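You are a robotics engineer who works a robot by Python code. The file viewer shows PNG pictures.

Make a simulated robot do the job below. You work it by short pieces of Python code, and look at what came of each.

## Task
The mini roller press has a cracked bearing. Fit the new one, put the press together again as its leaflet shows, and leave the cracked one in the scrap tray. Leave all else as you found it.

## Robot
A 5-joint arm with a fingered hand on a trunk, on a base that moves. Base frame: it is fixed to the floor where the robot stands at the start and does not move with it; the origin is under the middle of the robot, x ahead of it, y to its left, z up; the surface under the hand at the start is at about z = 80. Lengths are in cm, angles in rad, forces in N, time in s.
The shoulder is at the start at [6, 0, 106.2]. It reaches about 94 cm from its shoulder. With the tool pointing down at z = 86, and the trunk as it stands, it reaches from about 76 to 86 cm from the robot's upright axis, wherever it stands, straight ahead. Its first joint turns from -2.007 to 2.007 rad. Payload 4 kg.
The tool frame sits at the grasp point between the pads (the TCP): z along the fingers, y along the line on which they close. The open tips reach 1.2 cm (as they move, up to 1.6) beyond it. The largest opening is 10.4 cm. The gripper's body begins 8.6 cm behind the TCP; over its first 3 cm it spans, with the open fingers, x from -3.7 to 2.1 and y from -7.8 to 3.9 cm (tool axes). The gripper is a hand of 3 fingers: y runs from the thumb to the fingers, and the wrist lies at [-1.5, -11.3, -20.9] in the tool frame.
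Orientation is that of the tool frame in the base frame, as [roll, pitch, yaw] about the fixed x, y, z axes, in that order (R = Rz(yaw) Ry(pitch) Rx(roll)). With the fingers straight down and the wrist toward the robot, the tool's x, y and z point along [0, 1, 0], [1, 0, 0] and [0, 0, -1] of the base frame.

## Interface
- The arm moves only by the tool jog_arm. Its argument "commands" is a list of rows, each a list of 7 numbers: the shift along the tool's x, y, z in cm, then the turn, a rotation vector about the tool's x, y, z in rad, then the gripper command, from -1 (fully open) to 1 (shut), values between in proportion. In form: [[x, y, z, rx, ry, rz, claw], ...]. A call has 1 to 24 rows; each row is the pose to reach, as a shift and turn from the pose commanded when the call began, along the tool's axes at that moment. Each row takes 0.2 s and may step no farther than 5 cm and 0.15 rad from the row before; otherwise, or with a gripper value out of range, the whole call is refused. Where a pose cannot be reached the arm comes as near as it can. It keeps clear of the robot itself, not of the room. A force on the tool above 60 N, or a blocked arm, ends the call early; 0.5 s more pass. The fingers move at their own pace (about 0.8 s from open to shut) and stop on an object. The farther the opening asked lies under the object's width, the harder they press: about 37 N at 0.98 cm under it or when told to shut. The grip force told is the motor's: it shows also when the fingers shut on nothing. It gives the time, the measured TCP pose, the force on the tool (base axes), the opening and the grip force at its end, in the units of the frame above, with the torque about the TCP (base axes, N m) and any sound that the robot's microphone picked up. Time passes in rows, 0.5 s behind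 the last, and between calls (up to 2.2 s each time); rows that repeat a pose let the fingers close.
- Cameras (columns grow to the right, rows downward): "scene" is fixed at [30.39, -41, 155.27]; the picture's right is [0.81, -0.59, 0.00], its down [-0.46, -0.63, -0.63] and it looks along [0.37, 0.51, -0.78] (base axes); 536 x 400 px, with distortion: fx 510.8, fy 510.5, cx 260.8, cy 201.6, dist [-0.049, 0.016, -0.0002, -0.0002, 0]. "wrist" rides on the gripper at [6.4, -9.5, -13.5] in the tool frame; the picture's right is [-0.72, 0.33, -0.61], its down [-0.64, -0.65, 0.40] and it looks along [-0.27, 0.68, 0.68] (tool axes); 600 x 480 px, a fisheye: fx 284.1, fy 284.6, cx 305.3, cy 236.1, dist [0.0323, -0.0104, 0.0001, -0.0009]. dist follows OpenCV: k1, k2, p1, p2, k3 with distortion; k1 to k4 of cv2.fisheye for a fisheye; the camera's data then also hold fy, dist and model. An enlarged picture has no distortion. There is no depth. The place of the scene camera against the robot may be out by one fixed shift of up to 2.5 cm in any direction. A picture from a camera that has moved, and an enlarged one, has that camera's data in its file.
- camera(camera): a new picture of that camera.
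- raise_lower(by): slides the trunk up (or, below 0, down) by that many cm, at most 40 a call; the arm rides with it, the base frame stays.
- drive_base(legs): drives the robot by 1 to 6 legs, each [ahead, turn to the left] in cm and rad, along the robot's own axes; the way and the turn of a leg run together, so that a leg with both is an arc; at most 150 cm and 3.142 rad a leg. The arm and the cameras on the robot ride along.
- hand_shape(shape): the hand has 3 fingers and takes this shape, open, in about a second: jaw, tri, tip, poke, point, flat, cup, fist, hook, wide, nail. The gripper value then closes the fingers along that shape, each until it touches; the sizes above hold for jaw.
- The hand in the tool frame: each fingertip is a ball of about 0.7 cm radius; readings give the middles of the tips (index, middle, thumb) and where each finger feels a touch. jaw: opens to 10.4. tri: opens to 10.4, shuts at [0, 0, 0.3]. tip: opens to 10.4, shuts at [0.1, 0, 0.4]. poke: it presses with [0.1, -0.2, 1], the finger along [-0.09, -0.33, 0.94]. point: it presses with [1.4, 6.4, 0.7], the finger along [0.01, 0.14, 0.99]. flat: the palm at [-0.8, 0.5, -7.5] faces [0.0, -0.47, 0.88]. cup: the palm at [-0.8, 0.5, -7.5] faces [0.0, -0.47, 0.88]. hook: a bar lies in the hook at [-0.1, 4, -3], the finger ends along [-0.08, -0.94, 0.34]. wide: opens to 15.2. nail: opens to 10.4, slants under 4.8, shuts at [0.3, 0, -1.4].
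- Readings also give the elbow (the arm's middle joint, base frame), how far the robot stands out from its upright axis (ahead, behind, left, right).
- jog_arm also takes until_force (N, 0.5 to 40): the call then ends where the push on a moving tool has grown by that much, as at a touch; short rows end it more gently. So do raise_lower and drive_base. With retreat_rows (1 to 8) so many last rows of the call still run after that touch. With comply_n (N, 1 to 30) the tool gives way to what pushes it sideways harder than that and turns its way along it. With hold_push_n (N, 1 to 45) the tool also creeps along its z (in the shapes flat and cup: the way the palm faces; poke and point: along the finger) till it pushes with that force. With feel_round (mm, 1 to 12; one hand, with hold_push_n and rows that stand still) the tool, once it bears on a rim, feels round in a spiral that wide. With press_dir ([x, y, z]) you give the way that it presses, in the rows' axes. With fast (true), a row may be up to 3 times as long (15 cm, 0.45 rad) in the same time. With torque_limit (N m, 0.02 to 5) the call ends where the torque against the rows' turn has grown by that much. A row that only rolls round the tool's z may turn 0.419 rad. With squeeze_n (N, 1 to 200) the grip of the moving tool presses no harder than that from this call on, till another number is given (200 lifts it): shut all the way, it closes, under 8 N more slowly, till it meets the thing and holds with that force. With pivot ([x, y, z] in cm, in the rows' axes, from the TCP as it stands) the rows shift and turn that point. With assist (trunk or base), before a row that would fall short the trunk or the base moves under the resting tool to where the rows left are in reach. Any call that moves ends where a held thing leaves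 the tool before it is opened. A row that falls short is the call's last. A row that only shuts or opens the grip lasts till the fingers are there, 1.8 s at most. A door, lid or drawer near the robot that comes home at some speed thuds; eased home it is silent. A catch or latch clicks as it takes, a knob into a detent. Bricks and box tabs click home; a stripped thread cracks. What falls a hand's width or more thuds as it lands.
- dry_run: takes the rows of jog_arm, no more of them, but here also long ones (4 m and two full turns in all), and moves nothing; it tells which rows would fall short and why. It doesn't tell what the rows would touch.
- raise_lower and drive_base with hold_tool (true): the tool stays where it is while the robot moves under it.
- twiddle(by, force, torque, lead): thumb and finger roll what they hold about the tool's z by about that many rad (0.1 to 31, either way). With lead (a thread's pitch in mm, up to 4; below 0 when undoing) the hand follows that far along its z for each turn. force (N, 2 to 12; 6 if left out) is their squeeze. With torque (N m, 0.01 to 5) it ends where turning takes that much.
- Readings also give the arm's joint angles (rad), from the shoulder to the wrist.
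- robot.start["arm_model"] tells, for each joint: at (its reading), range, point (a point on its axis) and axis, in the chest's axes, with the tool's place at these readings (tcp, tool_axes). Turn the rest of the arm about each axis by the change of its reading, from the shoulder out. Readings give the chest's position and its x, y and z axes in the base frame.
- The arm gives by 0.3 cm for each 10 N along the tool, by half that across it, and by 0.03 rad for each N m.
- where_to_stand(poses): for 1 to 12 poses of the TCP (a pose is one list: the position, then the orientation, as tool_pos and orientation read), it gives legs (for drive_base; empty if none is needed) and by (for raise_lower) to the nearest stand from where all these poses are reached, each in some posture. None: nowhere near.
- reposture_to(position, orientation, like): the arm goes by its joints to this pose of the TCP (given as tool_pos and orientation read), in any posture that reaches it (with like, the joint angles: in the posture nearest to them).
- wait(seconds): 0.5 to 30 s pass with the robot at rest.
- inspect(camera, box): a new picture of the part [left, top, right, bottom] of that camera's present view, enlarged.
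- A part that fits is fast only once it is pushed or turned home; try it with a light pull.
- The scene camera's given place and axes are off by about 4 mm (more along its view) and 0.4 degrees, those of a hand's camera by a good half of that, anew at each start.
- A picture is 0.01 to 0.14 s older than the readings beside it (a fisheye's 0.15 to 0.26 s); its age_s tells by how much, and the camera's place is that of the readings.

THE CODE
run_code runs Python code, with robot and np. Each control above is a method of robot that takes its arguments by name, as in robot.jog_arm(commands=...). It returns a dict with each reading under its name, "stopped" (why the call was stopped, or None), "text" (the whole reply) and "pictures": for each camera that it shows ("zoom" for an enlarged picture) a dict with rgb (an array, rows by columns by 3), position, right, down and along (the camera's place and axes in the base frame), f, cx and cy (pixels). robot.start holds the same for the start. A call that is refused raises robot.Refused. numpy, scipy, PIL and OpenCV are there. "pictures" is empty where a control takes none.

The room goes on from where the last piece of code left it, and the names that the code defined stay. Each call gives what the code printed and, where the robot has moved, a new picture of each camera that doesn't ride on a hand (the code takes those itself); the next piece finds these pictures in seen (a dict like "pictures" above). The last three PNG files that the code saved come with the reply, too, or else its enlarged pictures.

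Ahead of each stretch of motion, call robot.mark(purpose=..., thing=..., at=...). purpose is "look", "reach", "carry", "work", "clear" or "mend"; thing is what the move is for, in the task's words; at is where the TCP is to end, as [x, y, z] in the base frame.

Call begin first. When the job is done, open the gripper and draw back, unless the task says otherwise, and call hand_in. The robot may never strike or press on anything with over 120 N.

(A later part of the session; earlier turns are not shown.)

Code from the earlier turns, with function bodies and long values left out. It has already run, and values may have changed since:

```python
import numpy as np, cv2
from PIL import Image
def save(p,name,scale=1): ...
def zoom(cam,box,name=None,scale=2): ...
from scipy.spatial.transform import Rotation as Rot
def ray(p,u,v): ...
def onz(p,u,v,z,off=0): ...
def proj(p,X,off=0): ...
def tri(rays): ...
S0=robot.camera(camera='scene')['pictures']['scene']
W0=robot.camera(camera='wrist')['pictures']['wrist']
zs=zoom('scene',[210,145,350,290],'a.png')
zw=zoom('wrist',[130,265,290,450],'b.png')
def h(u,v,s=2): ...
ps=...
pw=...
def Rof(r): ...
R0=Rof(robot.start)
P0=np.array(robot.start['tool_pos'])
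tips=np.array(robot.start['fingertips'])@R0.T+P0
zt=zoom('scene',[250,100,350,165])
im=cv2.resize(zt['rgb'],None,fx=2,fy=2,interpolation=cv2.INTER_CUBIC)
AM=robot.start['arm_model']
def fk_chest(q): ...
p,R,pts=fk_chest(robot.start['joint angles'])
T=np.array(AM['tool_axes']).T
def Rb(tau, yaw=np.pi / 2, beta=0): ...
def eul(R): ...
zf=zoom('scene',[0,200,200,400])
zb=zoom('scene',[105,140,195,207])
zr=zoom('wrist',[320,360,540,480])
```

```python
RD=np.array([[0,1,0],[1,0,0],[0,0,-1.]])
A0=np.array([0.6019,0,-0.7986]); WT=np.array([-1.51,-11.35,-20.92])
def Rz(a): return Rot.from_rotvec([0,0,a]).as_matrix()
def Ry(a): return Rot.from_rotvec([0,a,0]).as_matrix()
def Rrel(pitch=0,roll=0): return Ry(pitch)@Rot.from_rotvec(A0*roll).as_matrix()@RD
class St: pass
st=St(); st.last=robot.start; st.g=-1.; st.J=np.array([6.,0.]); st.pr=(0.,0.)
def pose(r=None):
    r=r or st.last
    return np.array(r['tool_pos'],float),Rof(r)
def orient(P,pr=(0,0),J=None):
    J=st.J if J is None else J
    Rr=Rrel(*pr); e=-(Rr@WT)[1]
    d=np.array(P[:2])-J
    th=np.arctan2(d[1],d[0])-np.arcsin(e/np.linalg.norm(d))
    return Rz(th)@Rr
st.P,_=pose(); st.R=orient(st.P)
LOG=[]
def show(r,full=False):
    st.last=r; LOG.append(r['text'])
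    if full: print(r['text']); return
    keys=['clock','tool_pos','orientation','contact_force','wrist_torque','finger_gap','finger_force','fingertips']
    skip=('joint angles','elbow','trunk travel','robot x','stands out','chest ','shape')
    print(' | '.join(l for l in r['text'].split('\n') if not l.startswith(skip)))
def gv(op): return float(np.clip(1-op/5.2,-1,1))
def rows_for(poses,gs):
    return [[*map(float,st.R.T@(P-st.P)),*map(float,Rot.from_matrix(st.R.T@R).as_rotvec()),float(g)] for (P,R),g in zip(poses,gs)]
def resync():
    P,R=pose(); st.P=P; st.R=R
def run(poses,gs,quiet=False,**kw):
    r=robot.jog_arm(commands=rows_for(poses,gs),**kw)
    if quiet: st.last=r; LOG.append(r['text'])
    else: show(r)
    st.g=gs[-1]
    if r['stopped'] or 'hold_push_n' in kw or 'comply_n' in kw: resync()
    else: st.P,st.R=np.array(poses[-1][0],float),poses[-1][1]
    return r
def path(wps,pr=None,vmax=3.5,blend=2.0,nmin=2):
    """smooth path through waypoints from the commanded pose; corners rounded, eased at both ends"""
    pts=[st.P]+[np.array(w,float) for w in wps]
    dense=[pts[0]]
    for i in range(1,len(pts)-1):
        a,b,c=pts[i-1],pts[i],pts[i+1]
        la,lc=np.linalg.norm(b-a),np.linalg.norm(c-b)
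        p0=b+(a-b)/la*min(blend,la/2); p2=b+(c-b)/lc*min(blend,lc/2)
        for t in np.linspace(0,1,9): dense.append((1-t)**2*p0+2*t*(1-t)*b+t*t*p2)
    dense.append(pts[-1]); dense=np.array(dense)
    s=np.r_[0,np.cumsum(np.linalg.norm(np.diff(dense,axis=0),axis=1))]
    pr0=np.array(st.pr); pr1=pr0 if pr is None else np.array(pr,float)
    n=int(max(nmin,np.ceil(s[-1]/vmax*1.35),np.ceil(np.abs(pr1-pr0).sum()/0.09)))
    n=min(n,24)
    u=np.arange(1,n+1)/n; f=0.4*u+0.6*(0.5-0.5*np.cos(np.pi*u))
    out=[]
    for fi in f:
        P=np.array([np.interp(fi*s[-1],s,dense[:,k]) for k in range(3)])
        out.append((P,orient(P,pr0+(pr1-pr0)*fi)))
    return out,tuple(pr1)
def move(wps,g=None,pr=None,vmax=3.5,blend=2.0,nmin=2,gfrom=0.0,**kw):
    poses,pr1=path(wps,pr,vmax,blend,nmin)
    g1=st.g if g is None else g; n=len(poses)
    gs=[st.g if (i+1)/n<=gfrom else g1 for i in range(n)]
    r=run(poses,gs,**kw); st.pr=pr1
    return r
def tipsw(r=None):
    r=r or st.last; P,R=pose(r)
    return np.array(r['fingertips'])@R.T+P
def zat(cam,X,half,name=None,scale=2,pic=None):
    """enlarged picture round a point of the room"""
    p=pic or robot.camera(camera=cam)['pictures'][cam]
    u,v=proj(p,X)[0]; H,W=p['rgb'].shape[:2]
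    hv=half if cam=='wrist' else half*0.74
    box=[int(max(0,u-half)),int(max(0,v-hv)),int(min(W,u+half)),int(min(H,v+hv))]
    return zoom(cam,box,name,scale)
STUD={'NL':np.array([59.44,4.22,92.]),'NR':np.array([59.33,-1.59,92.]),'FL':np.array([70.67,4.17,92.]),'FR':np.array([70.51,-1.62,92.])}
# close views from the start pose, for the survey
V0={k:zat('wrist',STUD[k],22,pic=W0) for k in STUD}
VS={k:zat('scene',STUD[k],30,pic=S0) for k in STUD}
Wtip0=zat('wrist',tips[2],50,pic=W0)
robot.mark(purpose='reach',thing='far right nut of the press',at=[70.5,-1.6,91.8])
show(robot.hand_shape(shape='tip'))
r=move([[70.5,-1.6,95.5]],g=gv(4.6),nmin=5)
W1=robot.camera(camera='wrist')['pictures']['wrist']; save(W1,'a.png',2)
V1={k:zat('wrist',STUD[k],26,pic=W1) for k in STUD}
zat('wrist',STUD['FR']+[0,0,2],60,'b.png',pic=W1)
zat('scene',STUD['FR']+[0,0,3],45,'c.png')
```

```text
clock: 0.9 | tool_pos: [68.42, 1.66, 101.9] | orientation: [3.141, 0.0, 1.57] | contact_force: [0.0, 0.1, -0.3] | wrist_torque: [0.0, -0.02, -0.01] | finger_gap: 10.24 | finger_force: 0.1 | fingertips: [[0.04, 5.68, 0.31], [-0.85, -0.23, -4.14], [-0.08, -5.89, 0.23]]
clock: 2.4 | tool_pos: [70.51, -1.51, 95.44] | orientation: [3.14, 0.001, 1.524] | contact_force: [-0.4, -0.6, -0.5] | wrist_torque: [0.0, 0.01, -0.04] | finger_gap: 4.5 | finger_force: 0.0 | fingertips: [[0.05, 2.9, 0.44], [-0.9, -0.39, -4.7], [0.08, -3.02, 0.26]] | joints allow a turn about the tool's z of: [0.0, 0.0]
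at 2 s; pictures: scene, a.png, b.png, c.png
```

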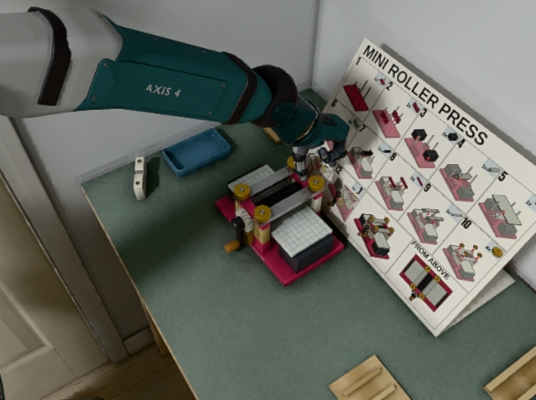

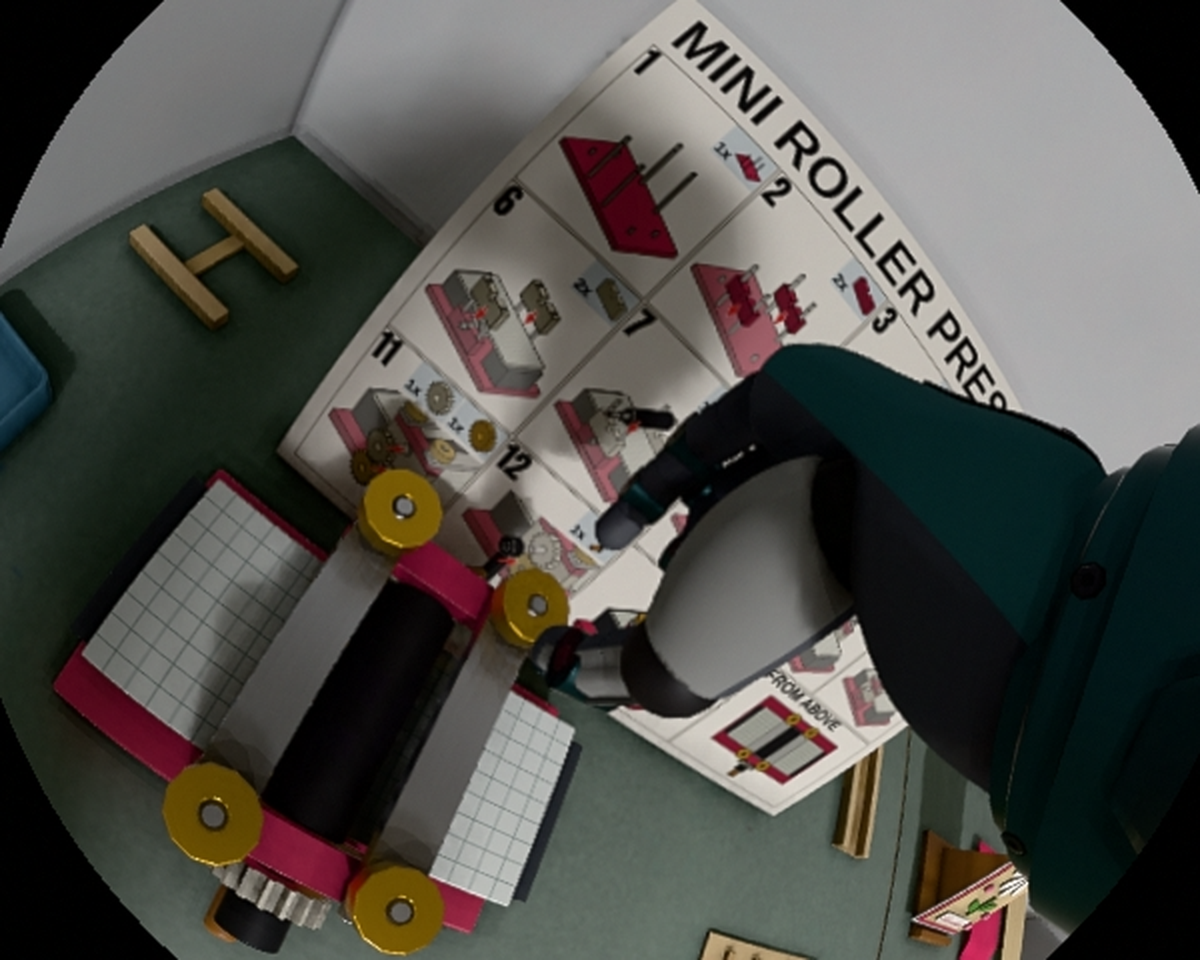

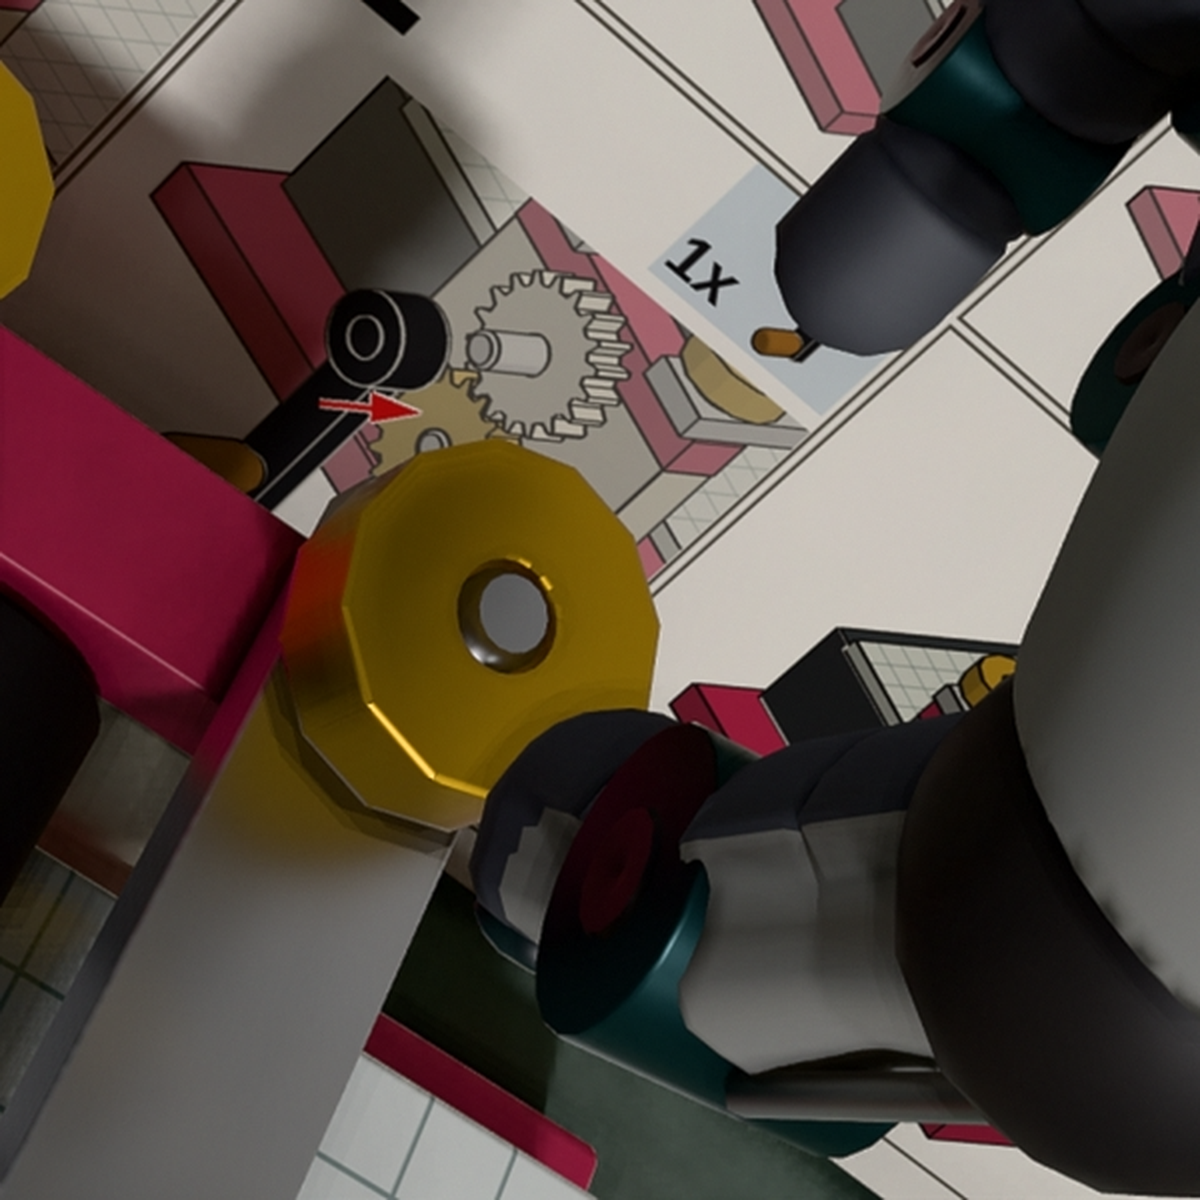

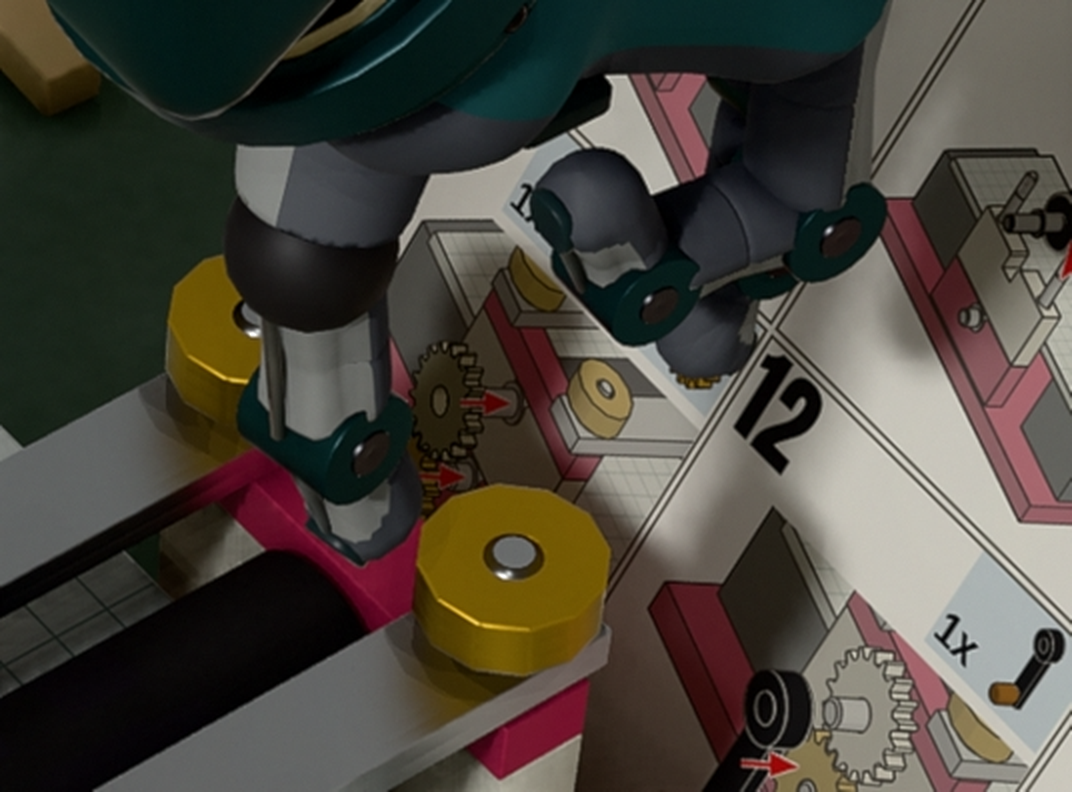

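```python
from scipy import ndimage as ndi
from scipy.optimize import least_squares
def find_top(p,X,off=0,rad=0.6):
    """centre of the flat grey top of a stud near X"""
    im=cv2.GaussianBlur(p['rgb'],(0,0),0.8).astype(float)
    u,v=proj(p,X,off)[0]
    dist=np.linalg.norm(np.array(X)-p['position']); 
    s=np.linalg.norm(proj(p,np.array(X)+[0.0,1.0,0],off)[0]-[u,v])
    yy,xx=np.mgrid[:im.shape[0],:im.shape[1]]
    near=(xx-u)**2+(yy-v)**2<(rad*1.6*s)**2
    grey=(im[...,2]>0.85*im[...,0])&(im.mean(2)>55)&near
    grey=ndi.binary_opening(grey,np.ones((3,3)),iterations=max(1,int(s*0.06)))
    lab,n=ndi.label(grey)
    if n==0: return None
    sz=ndi.sum(grey,lab,range(1,n+1)); k=np.argmax(sz)+1
    cy,cx=ndi.center_of_mass(lab==k)
    return np.array([cx,cy])
def tile(items,name,size=300,half=60):
    out=[]
    for p,uv in items:
        s=size/(2*half)
        M=np.array([[s,0,size/2-s*uv[0]],[0,s,size/2-s*uv[1]]])
        im=cv2.warpAffine(p['rgb'],M,(size,size),flags=cv2.INTER_CUBIC)
        cv2.drawMarker(im,(size//2,size//2),(255,0,0),cv2.MARKER_CROSS,14,1); out.append(im)
    while len(out)%4: out.append(np.zeros_like(out[0]))
    Image.fromarray(np.vstack([np.hstack(out[i:i+4]) for i in range(0,len(out),4)])).save(name)
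OBS=[];items=[]
for nm,V in (('w0',V0),('w1',V1),('s',VS)):
    for k in STUD:
        uv=find_top(V[k],STUD[k]); OBS.append((nm,k,V[k],uv)); items.append((V[k],uv))
tile(items,'a.png',half=50)
for k in STUD:
    print(k,'wrist only',*tri([ray(p,*uv) for nm,kk,p,uv in OBS if kk==k and nm!='s']),'all',*tri([ray(p,*uv) for nm,kk,p,uv in OBS if kk==k]))
print(fk_chest(st.last['joint angles'])[0]+st.last['chest position'],st.last['text'])
for W,r in ((W0,robot.start),(W1,st.last)):
    P,R=pose(r); print(R.T@(W['position']-P),R.T@W['right'],R.T@W['along'])
```

```text
NL wrist only [59.292  4.106 90.972] [0.006448274589979066, 0.006448274589982672] all [59.415  4.189 92.04 ] [0.16910788076650762, 0.02131705249627491, 0.16617329341848705]
NR wrist only [59.251 -2.116 90.957] [0.06678394432502636, 0.06678394432502079] all [59.351 -1.618 92.216] [0.14931545328303372, 0.06422154166317574, 0.0902083296844387]
FL wrist only [70.744  4.145 91.989] [0.09522442000252768, 0.0952244200025151] all [70.732  4.141 91.844] [0.029480820912287486, 0.1723941579294873, 0.15734060789228063]
FR wrist only [68.97  -0.401 95.291] [0.06436991182776909, 0.06436991182776636] all [70.543 -1.691 92.124] [0.039436236010331846, 0.1869632604110582, 0.17909054130868227]
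[70.372 -1.613 95.503] clock: 2.4
tool_pos: [70.51, -1.51, 95.44]
orientation: [3.14, 0.001, 1.524]
contact_force: [-0.4, -0.6, -0.5]
wrist_torque: [0.0, 0.01, -0.04]
finger_gap: 4.5
finger_force: 0.0
shape: tip
fingertips: [[0.05, 2.9, 0.44], [-0.9, -0.39, -4.7], [0.08, -3.02, 0.26]]
joint angles: [0.049, 0.567, 0.0, 1.587, 0.0, 0.34, -0.002]
elbow: [27.29, -0.92, 132.78]
joints allow a turn about the tool's z of: [0.0, 0.0]
trunk travel left (down, up): [-57.5, 41.5]
robot x, y, heading: [-0.13, 0.11, 0.005]
stands out: [75.7, 28.6, 32.6, 32.6]
chest position: [-0.04, 0.04, 106.19]
chest axes: [[1.0, 0.0, 0.0], [0.0, 1.0, -0.0001], [0.0, 0.0001, 1.0]]
[  6.442  -9.627 -13.676] [-0.72   0.328 -0.612] [-0.267  0.683  0.679]
[  6.318  -9.505 -13.701] [-0.718  0.327 -0.615] [-0.268  0.685  0.677]
at 2 s; pictures: a.png
```

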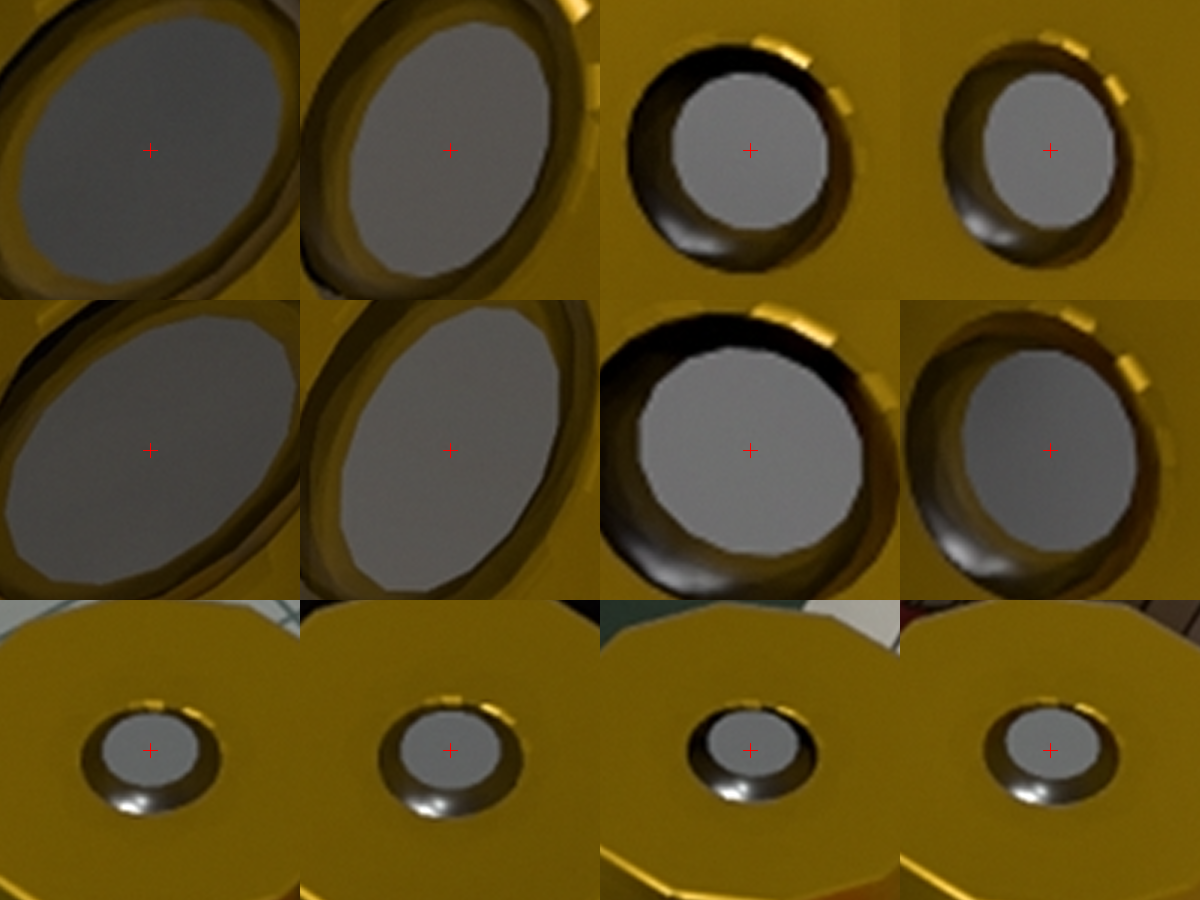

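```python
# commanded pose, tied to the model's start pose
dP=np.array([68.33,1.59,101.95])-np.array(robot.start['tool_pos'])
st.P=st.P+dP
print(st.P)
def sphere_outline(p,C,r,off=0,n=60):
    d=np.array(C)-(p['position']+off); L=np.linalg.norm(d); d/=L
    a=np.cross(d,[0.3,0.2,1]);a/=np.linalg.norm(a);b=np.cross(d,a)
    t=np.linspace(0,2*np.pi,n)
    return proj(p,C+r*(np.outer(np.cos(t),a)+np.outer(np.sin(t),b)),off)
def draw(p,polys,name=None,scale=2,cols=None,gain=1.0,closed=False):
    im=cv2.resize(p['rgb'],None,fx=scale,fy=scale,interpolation=cv2.INTER_CUBIC)
    if gain!=1: im=(255*(im/255.)**(1/gain)).astype(np.uint8)
    for i,q in enumerate(polys):
        q=(np.array(q)+0.5)*scale-0.5; c=(cols[i] if cols else (0,255,0))
        if len(q)==1: cv2.drawMarker(im,tuple(int(round(a)) for a in q[0]),c,cv2.MARKER_CROSS,12,1)
        else: cv2.polylines(im,[np.round(q*16).astype(np.int32)],closed,c,1,cv2.LINE_AA,4)
    if name: Image.fromarray(im).save(name)
    return im
T1=np.array(st.last['fingertips'])@st.R.T+st.P
zi=zat('wrist',T1[0],22,pic=W1); zt=zat('wrist',T1[2],26,pic=W1)
a=draw(zi,[sphere_outline(zi,T1[0],0.7),proj(zi,T1[0])],scale=1,gain=1.6); b=draw(zt,[sphere_outline(zt,T1[2],0.7),proj(zt,T1[2])],scale=1,gain=1.6)
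Image.fromarray(np.hstack([a,b])).save('a.png')
T0=np.array(robot.start['fingertips'])@RD.T+np.array([68.33,1.59,101.95])
draw(Wtip0,[sphere_outline(Wtip0,T0[2],0.7),proj(Wtip0,T0[2])],'b.png',scale=1.5,gain=1.6)
zs1=zat('scene',T1.mean(0)*0+(T1[0]+T1[2])/2,40)
draw(zs1,[sphere_outline(zs1,t,0.7) for t in T1],'c.png',gain=1.5)
```

```text
[70.41 -1.67 95.55]
at 2 s; pictures: a.png, b.png, c.png
```

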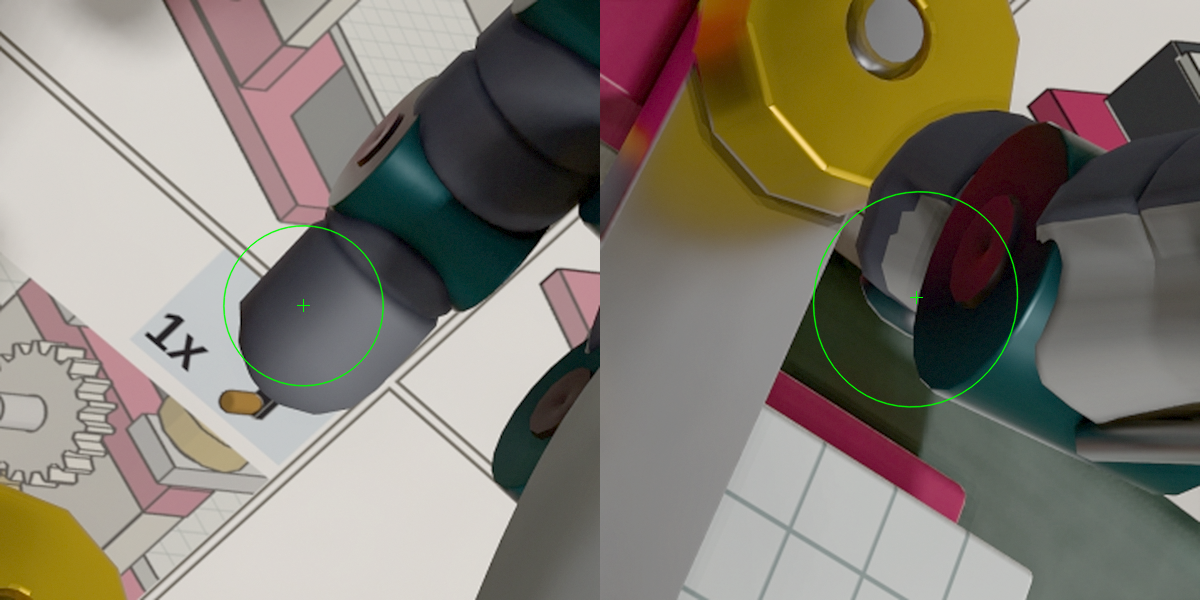

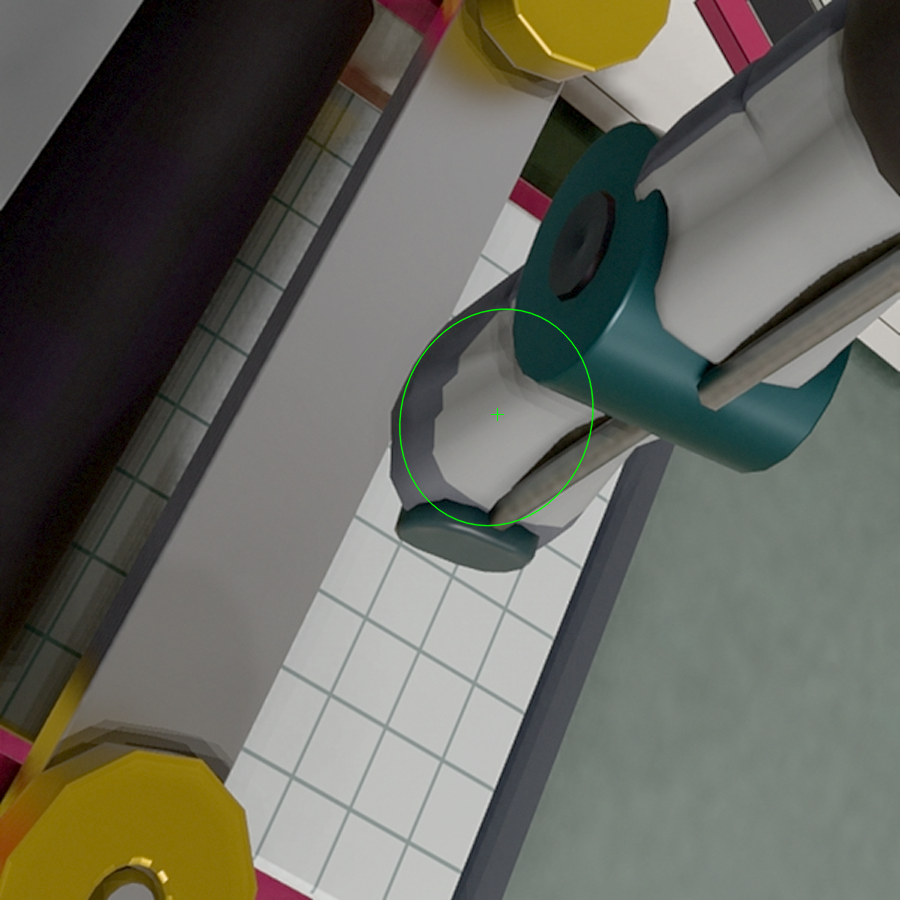

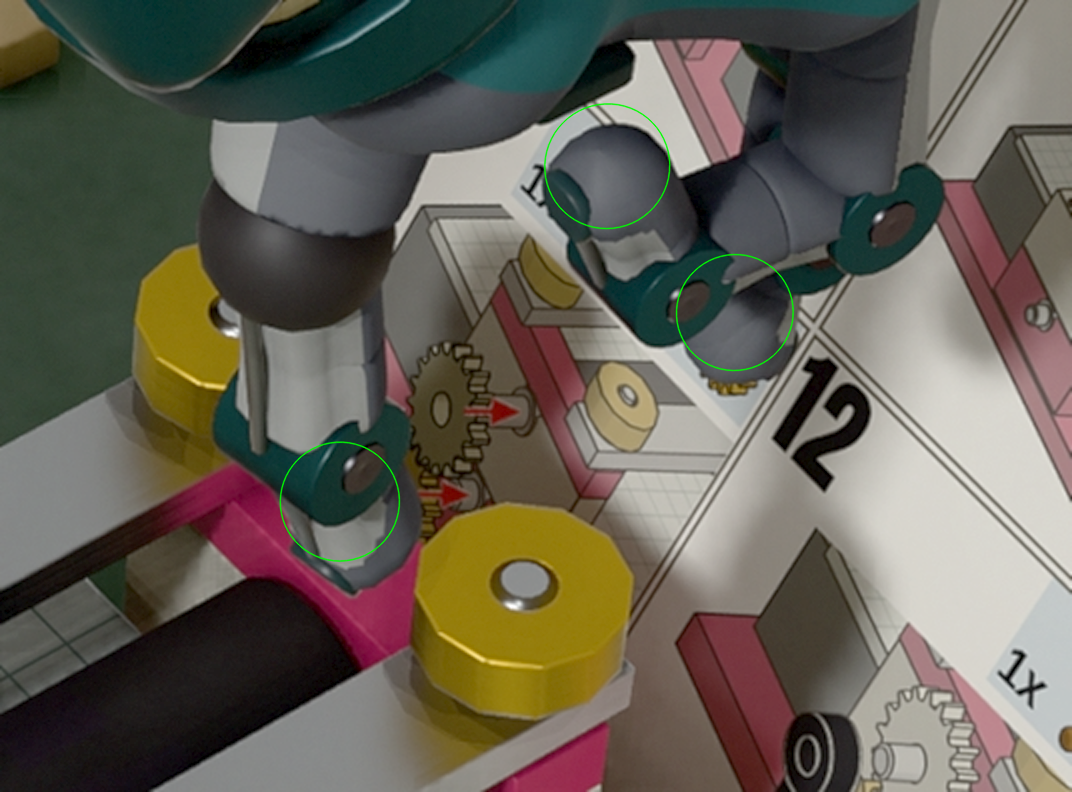

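```python
def cam_axes(p): return np.stack([p['right'],p['down'],p['along']],1)
P0c=np.array([68.33,1.59,101.95]); R0c=orient(P0c)
P1c,R1c=st.P.copy(),st.R.copy()
RC0=Rot.from_matrix(np.array([R0c.T@cam_axes(W0),R1c.T@cam_axes(W1)])).mean().as_matrix()
TC0=(R0c.T@(W0['position']-P0c)+R1c.T@(W1['position']-P1c))/2
print(TC0,Rot.from_matrix(RC0.T@R0c.T@cam_axes(W0)).as_rotvec())
SP0=np.array(S0['position']); SR0=Rot.from_matrix(cam_axes(S0)).as_matrix()
def bearing(p,uv):
    o,d=ray(p,*uv); return cam_axes(p).T@d
# observations: (camera, view id, point name, bearing in camera axes, sigma rad)
VIEWS={0:(P0c,R0c),1:(P1c,R1c)}
B=[]
for nm,k,p,uv in OBS:
    B.append(('s' if nm=='s' else 'w',{'w0':0,'w1':1,'s':None}[nm],k,bearing(p,uv),0.0003))
TIPOBS=[('w',1,np.array([0.05,2.95,0.40]),bearing(zi,(320,333)),0.1),
        ('w',0,np.array([0,-5.95,0.22]),bearing(Wtip0,h(492,440,1.5)),0.1),
        ('s',1,np.array([-0.9,-0.39,-4.7]),bearing(zs1,h(612,187)),0.12),
        ('s',1,np.array([0.05,2.95,0.40]),bearing(zs1,h(742,327)),0.1),
        ('s',1,np.array([0.03,-2.98,0.26]),bearing(zs1,h(358,527)),0.12)]
PRI=[]  # extra priors as functions of the unpacked parameters
def unpack(x):
    d={}
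    d['tc']=TC0+x[0:3]; d['rc']=RC0@Rot.from_rotvec(x[3:6]).as_matrix()
    d['sp']=SP0+x[6:9]; d['sr']=SR0@Rot.from_rotvec(x[9:12]).as_matrix()
    c=np.array([65,1.3,92])+x[12:15]; yaw=x[15]; lx=11.2+x[16]; ly=5.8+x[17]
    d['c'],d['yaw'],d['lx'],d['ly']=c,yaw,lx,ly
    d['pts']={k:c+Rz(yaw)@np.array([sx*lx/2,sy*ly/2,0]) for k,(sx,sy) in dict(NL=(-1,1),NR=(-1,-1),FL=(1,1),FR=(1,-1)).items()}
    d['v']={}
    for i,k in enumerate(VIEWS):
        P,R=VIEWS[k]; e=x[18+6*i:24+6*i]
        d['v'][k]=(P+e[:3],Rot.from_rotvec(e[3:]).as_matrix()@R)
    return d
def resid(x):
    d=unpack(x); out=[x[0:3]/0.2,x[3:6]/0.004,x[6:9]/1.2,x[9:12]/0.006]
    for i in range(len(VIEWS)): out+= [x[18+6*i:21+6*i]/0.03,x[21+6*i:24+6*i]/0.0008]
    def campose(c,v):
        if c=='s': return d['sp'],d['sr']
        P,R=d['v'][v]; return P+R@d['tc'],R@d['rc']
    for c,v,k,b,s in B:
        o,Rc=campose(c,v); q=Rc.T@(d['pts'][k]-o); out.append((q/np.linalg.norm(q)-b)/s)
    for c,v,t,b,s in TIPOBS:
        o,Rc=campose(c,v); P,R=d['v'][v]; q=Rc.T@(P+R@t-o); L=np.linalg.norm(q); out.append((q/L-b)*L/s)
    for f in PRI: out.append(np.atleast_1d(f(d)))
    return np.concatenate(out)
def fit():
    global CAL
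    s=least_squares(resid,np.zeros(18+6*len(VIEWS))); CAL=unpack(s.x)
    sd=np.sqrt(np.diag(np.linalg.inv(s.jac.T@s.jac)))
    print('cost',s.cost,'n',len(s.fun)); print('wrist',s.x[:6],'scene',s.x[6:12]); print('press',CAL['c'],np.degrees(CAL['yaw']),CAL['lx'],CAL['ly'],'sd',sd[12:18]); 
    STUD.update(CAL['pts']); print(STUD)
    return s
s=fit()
def fix(p,cam,pose_=None):
    """picture with the calibrated camera pose"""
    q=dict(p)
    if cam=='scene': o,Rc=CAL['sp'],CAL['sr']
    else:
        P,R=pose_ if pose_ is not None else (st.P,st.R); o,Rc=P+R@CAL['tc'],R@CAL['rc']
    q['position']=o; q['right'],q['down'],q['along']=Rc.T
    return q
def circ(C,r,n=40,ax='z',yaw=0):
    t=np.linspace(0,2*np.pi,n)
    v=np.stack([np.cos(t),np.sin(t),0*t],1) if ax=='z' else np.stack([0*t,np.cos(t),np.sin(t)],1)@Rz(yaw).T
    return np.array(C)+r*v
z6=fix(zoom('scene',[215,190,305,262]),'scene')
# heights on the near right corner post
def onvert(p,uv,xy):
    o,d=ray(p,*uv); t=np.dot(np.array(xy)-o[:2],d[:2])/np.dot(d[:2],d[:2]); return o+t*d
top=onz(z6,*h(563,238),STUD['NR'][2]); print('stud',top)
c=STUD['NR']+Rz(CAL['yaw'])@np.array([-0.78,-0.98,0])
for n,uv in dict(captop=(563,400),capbot=(562,449),bearbot=(561,595),base=(560,708)).items(): print(n,onvert(z6,h(*uv),c[:2]))
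polys=[proj(z6,circ(STUD['NR']+[0,0,dz],1.3)) for dz in (-0.15,-1.15)]+[proj(z6,[c+[0,0,-1.5],c+[0,0,-11]])]
draw(z6,polys,'a.png')
```

```text
[  6.507  -9.487 -13.595] [-0.002 -0.001  0.002]
cost 13.570175350551017 n 75
wrist [ 0.11   0.033  0.121 -0.    -0.001  0.001] scene [-1.219 -0.935  1.237  0.007  0.002 -0.004]
press [64.953  1.471 92.275] -0.38945335960540056 11.17354442186698 5.790661949341583 sd [0.069 0.061 0.104 0.003 0.057 0.03 ]
{'NL': array([59.386,  4.405, 92.275]), 'NR': array([59.347, -1.386, 92.275]), 'FL': array([70.559,  4.329, 92.275]), 'FR': array([70.52 , -1.462, 92.275])}
stud [59.35  -1.406 92.275]
captop [58.632 -2.414 89.982]
capbot [58.626 -2.41  88.755]
bearbot [58.634 -2.416 84.926]
base [58.638 -2.419 81.77 ]
at 2 s; pictures: a.png
```

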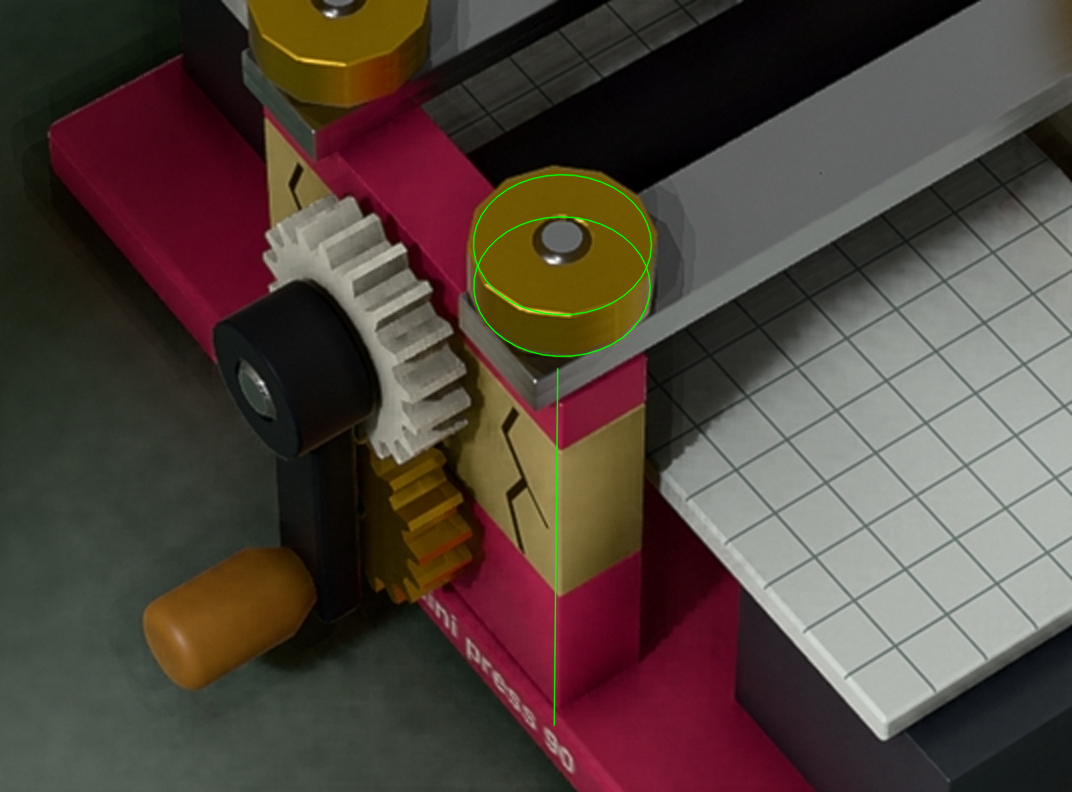

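```python
st.chest=np.array([0,0,106.2]); st.cR=np.eye(3)
def meas(r=None):
    r=r or st.last
    p,R,_=fk_chest(r['joint angles']); Pf=st.chest+st.cR@p; Rf=st.cR@R
    P,Rm=pose(r)
    return 0.7*Pf+0.3*P, Rot.from_matrix(np.array([Rf,Rm])).mean().as_matrix()
def resync():
    P,R=meas(); st.P=P; st.R=orient(P,st.pr)
def chk():
    P,R=meas(); print('cmd',st.P,'meas-cmd',P-st.P,'rot',Rot.from_matrix(R@st.R.T).as_rotvec())
def line(P1,step=0.15,g=None,**kw):
    P1=np.array(P1,float); n=int(np.clip(np.ceil(np.linalg.norm(P1-st.P)/step-1e-6),1,24))
    Ps=[st.P+(P1-st.P)*(i+1)/n for i in range(n)]
    return run([(P,orient(P,st.pr)) for P in Ps],[st.g if g is None else g]*n,**kw)
def pts_run(Ps,g=None,**kw):
    gs=[st.g if g is None else g]*len(Ps) if not isinstance(g,list) else g
    return run([(np.array(P,float),orient(P,st.pr)) for P in Ps],gs,**kw)
x,y,_=STUD['FR']
r=pts_run([[x,y,z] for z in (94.8,94.0,93.3,92.8,92.55,92.4,92.3,92.2,92.1,92.0,91.9,91.8,91.7)],g=gv(4.0),until_force=2)
print(r['stopped']); chk(); print(meas()[0],tipsw())
W2=robot.camera(camera='wrist')['pictures']['wrist']
zat('wrist',STUD['FR'],50,'a.png',1.5,pic=W2)
zat('scene',STUD['FR'],40,'b.png')
```

```text
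clock: 6.2 | tool_pos: [70.51, -1.51, 91.73] | orientation: [-3.142, 0.0, 1.525] | contact_force: [0.2, 0.0, 0.9] | wrist_torque: [0.0, 0.0, -0.03] | finger_gap: 4.04 | finger_force: 0.1 | fingertips: [[0.03, 2.67, 0.34], [-0.99, -0.31, -4.62], [0.03, -2.81, 0.26]] | touch: [-, -, [0.29, -3.14, 1.17]] | joints allow a turn about the tool's z of: [0.0, 0.0] | stopped in row 13: the force on the tool changed by as much as was asked; the commanded pose now lies on the row's line, as far along as the tool got
stopped in row 13: the force on the tool changed by as much as was asked; the commanded pose now lies on the row's line, as far along as the tool got
cmd [70.54  -1.429 91.789] meas-cmd [0. 0. 0.] rot [-0.    -0.001  0.   ]
[70.54  -1.429 91.789] [[73.179 -1.602 91.391]
 [70.153 -2.485 96.35 ]
 [67.704 -1.351 91.469]]
at 7 s; pictures: scene, a.png, b.png
```

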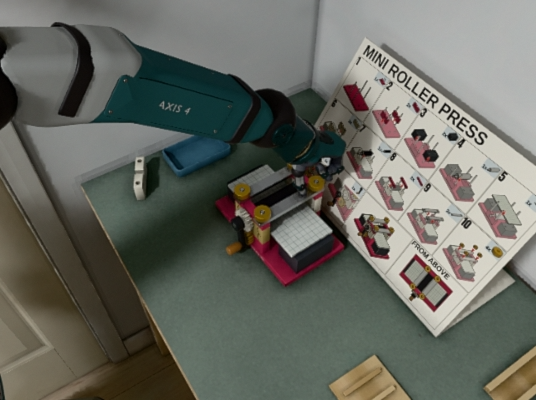

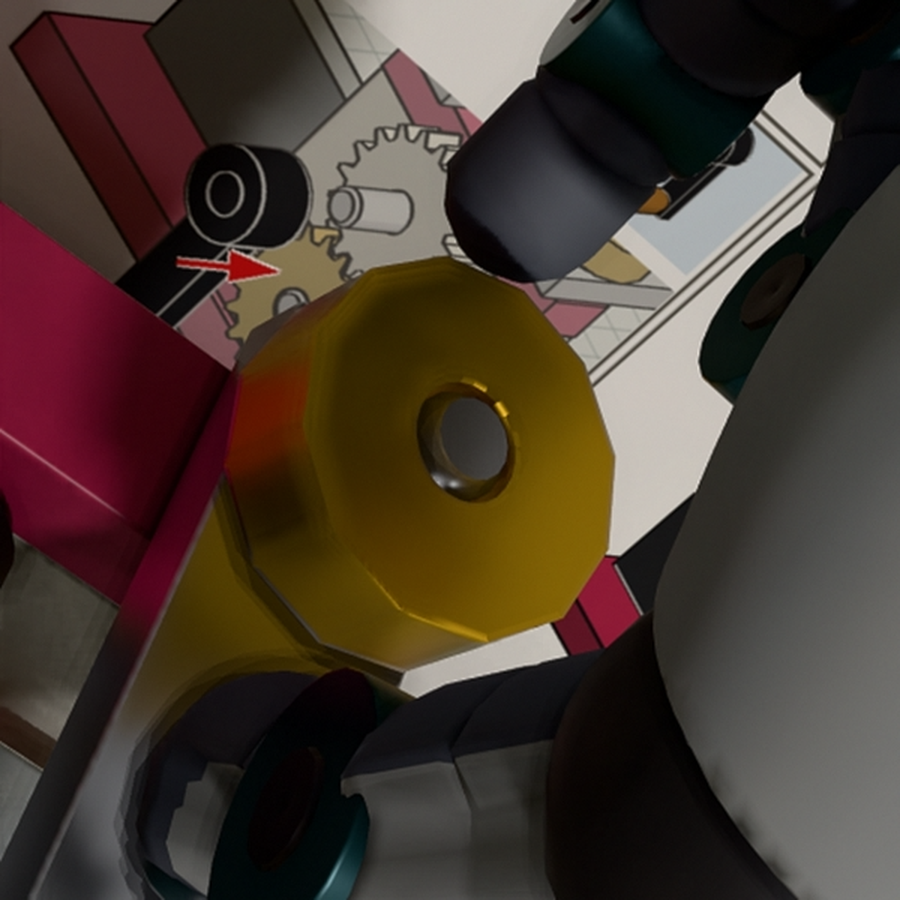

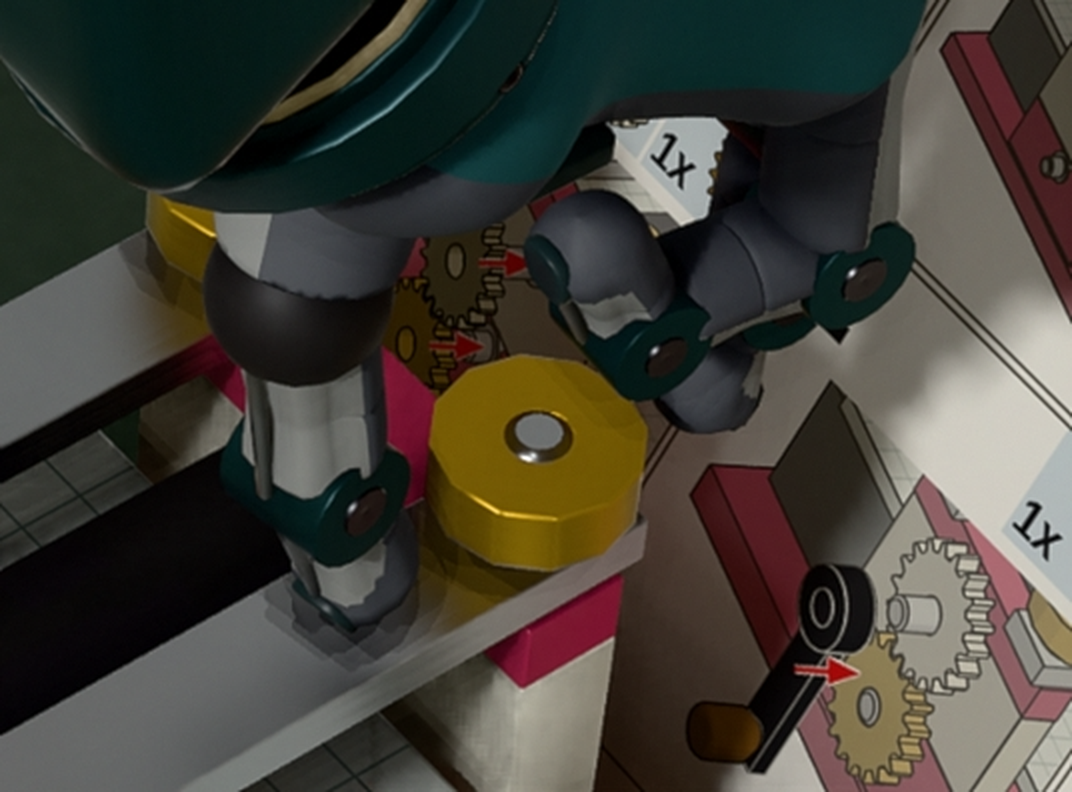

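```python
def add_view(W,keys,pose_=None,name=None):
    vid=max(VIEWS)+1; pose_=pose_ or (st.P.copy(),st.R.copy()); VIEWS[vid]=pose_; items=[]
    for k in keys:
        z=zat('wrist',STUD[k],28,pic=W); uv=find_top(z,STUD[k])
        if uv is None: print('no',k); continue
        B.append(('w',vid,k,bearing(z,uv),0.0004)); items.append((z,uv))
    if name: tile(items,name,half=90)
    return vid
print(proj(W2,np.array(list(STUD.values()))))
st.P[:2]=STUD['FR'][:2]
vid=add_view(W2,['FL','FR','NL'],name='a.png')
PRI.append(lambda d:(d['c'][2]-91.85)/0.07)
s=fit()
print(s.fun)
```

```text
[[105.852 421.698]
 [225.024 476.744]
 [223.47  231.407]
 [300.257 290.48 ]]
cost 122.14449757938179 n 91
wrist [ 0.148  0.189  0.234 -0.005 -0.006 -0.002] scene [-1.185 -1.21   1.388  0.006  0.    -0.005]
press [64.986  1.473 92.001] -0.341518427629651 11.20947989473386 5.851438427016953 sd [0.063 0.059 0.056 0.003 0.041 0.022]
{'NL': array([59.398,  4.432, 92.001]), 'NR': array([59.363, -1.419, 92.001]), 'FL': array([70.608,  4.366, 92.001]), 'FR': array([70.573, -1.486, 92.001])}
[ 0.742  0.946  1.172 -1.268 -1.593 -0.464 -0.988 -1.008  1.156  0.936  0.053 -0.86   0.893 -0.749  0.758 -0.557 -0.444 -2.189 -0.716  0.451 -1.125
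 -0.653  0.004 -0.565 -0.152  0.323 -0.588  1.245  0.872  2.702 -1.395 -1.398  0.209  0.631 -0.267  0.589 -0.681 -0.332 -0.09   1.891  2.335 -0.441
 -1.115 -0.882 -0.224  1.071 -0.89   1.644 -2.857 -0.547 -0.929  2.616  3.015 -0.191 -0.281 -0.273  0.019  0.454  0.67   0.012 -0.007 -0.703 -0.009
  0.558  0.201 -0.016  5.907  3.399  1.797 -6.054 -6.352  1.311 -0.431  2.074 -2.34   2.507 -2.838  0.246  1.154  0.538 -0.087 -0.788  0.406  0.145
 -1.3    0.588  0.238 -1.076 -0.881  0.055  2.159]
at 10 s; pictures: a.png
```

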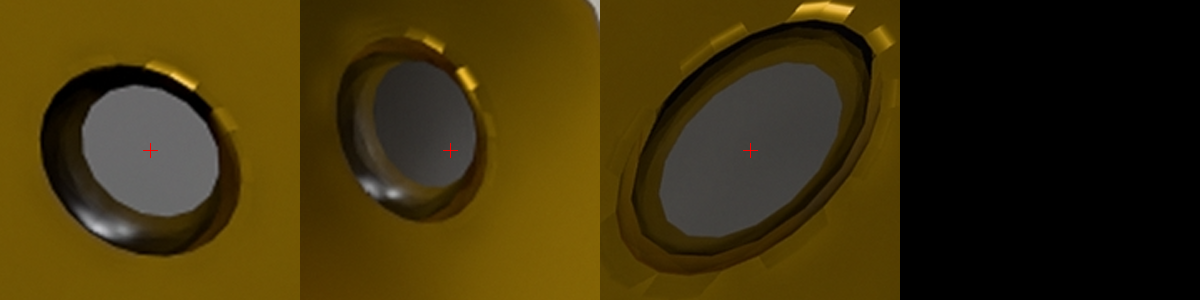

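```python
def find_top(p,X,off=0,rad=0.6):
    im=cv2.GaussianBlur(p['rgb'].astype(np.float32),(0,0),1.2)
    u,v=proj(p,X,off)[0]
    s=np.linalg.norm(proj(p,np.array(X)+[0.0,1.0,0],off)[0]-[u,v])
    yy,xx=np.mgrid[:im.shape[0],:im.shape[1]]
    near=(xx-u)**2+(yy-v)**2<(rad*1.6*s)**2
    grey=(im[...,2]>0.78*im[...,0])&(im.mean(2)>25)&near
    k=max(3,int(s*0.22))|1
    grey=cv2.morphologyEx(grey.astype(np.uint8),cv2.MORPH_OPEN,cv2.getStructuringElement(cv2.MORPH_ELLIPSE,(k,k)))>0
    lab,n=ndi.label(grey)
    if n==0: return None
    sz=ndi.sum(grey,lab,range(1,n+1)); k=np.argmax(sz)+1
    cy,cx=ndi.center_of_mass(lab==k)
    return np.array([cx,cy])
B[:]=[b for b in B if b[1]!=2]; del VIEWS[2]
vid=add_view(W2,['FL','FR','NL'],name='a.png')
s=fit()
print(s.fun)
```

```text
cost 20.665043418221032 n 91
wrist [ 0.135  0.084  0.268  0.    -0.003  0.001] scene [-1.367 -1.022  1.42   0.005  0.004 -0.006]
press [65.031  1.505 91.988] -0.332138564724872 11.241560410794033 5.825491271406667 sd [0.063 0.059 0.056 0.003 0.041 0.021]
{'NL': array([59.427,  4.451, 91.988]), 'NR': array([59.394, -1.375, 91.988]), 'FL': array([70.669,  4.386, 91.988]), 'FR': array([70.635, -1.44 , 91.988])}
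[ 0.677  0.421  1.342  0.118 -0.65   0.296 -1.139 -0.852  1.183  0.882  0.585 -0.978  0.114 -0.377  0.41  -0.037 -0.073 -0.623 -0.09   1.304 -1.096
  0.024  0.148  1.013  0.005 -0.906 -0.191  0.079 -0.028 -0.443 -0.28  -0.24   0.17  -0.01   0.277 -0.103  0.446 -0.102  0.217 -0.104  0.245 -0.068
 -0.     0.304 -0.134  0.173 -0.14   0.454 -0.583  0.065 -0.108 -0.23  -0.066  0.179 -0.265  0.116  0.029  0.138  0.481  0.017  0.412 -0.566 -0.026
  0.507 -0.219 -0.027  0.603  0.302  0.148 -0.269 -0.021  0.015 -0.202 -0.109 -0.063  2.283 -2.713  0.24   1.321  0.503 -0.037 -0.719  0.554  0.151
 -1.479  0.722  0.273 -1.11  -0.775  0.063  1.977]
at 12 s; pictures: a.png
```

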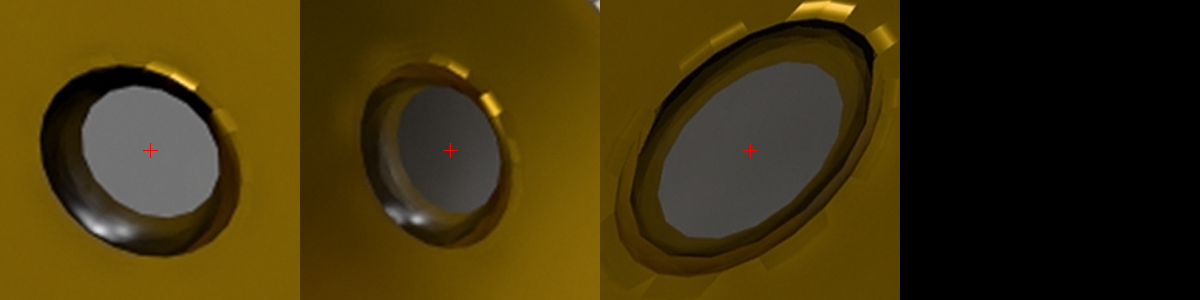

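```python
robot.mark(purpose='work',thing='far right nut: undo',at=[70.65,-1.44,92.9])
r=pts_run([[70.65,-1.44,91.95]]*4,g=gv(1.5),squeeze_n=6); chk()
Wg=robot.camera(camera='wrist')['pictures']['wrist']
zg0=zat('wrist',STUD['FR'],50,'a.png',1.5,pic=Wg)
r=robot.twiddle(by=-6.28,force=8,lead=-1.0); show(r,True); chk()
W=robot.camera(camera='wrist')['pictures']['wrist']
zg1=zat('wrist',STUD['FR'],50,'b.png',1.5,pic=W)
zat('scene',STUD['FR'],40,'c.png')
```

```text
clock: 13.0 | tool_pos: [70.68, -1.51, 91.86] | orientation: [3.14, 0.0, 1.525] | contact_force: [-2.5, 0.4, -0.5] | mean force: [-1.01, -0.21, 0.05] | wrist_torque: [-0.02, 0.01, -0.01] | finger_gap: 2.76 | finger_force: 5.9 | fingertips: [[0.04, 1.83, 0.31], [-0.9, -0.35, -5.3], [0.0, -2.13, 0.32]] | touch: [[0.04, 1.12, 0.29], -, [-0.1, -1.53, 0.3]] | joints allow a turn about the tool's z of: [0.0, 0.0]
cmd [70.65 -1.44 91.95] meas-cmd [ 0.016  0.008 -0.09 ] rot [-0.    -0.002  0.   ]
clock: 15.5
tool_pos: [70.7, -1.51, 91.89]
orientation: [3.14, 0.0, 1.525]
contact_force: [-0.5, 0.9, 0.0]
mean force: [-0.94, 0.82, 0.1]
wrist_torque: [-0.02, -0.01, 0.01]
finger_gap: 2.48
finger_force: 7.7
shape: tip
fingertips: [[0.01, 1.72, 0.35], [-0.98, -0.27, -5.95], [0.12, -2.08, 0.27]]
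touch: [[-0.04, 1.21, 0.4], -, [-0.09, -1.62, 0.35]]
joint angles: [0.045, 0.627, 0.0, 1.602, 0.0, 0.265, 0.0]
elbow: [28.86, -0.92, 131.66]
trunk travel left (down, up): [-57.5, 41.5]
robot x, y, heading: [-0.13, 0.11, 0.005]
stands out: [75.1, 28.6, 32.6, 32.6]
chest position: [-0.04, 0.05, 106.19]
chest axes: [[1.0, 0.0, 0.0], [0.0, 1.0, -0.0002], [0.0, 0.0002, 1.0]]
fingers rolled: 0.0
strokes: 0
stopped: the wrist has no room to roll
cmd [70.65 -1.44 91.95] meas-cmd [ 0.022  0.008 -0.081] rot [-0.    -0.002  0.   ]
at 16 s; pictures: scene, a.png, b.png, c.png
```

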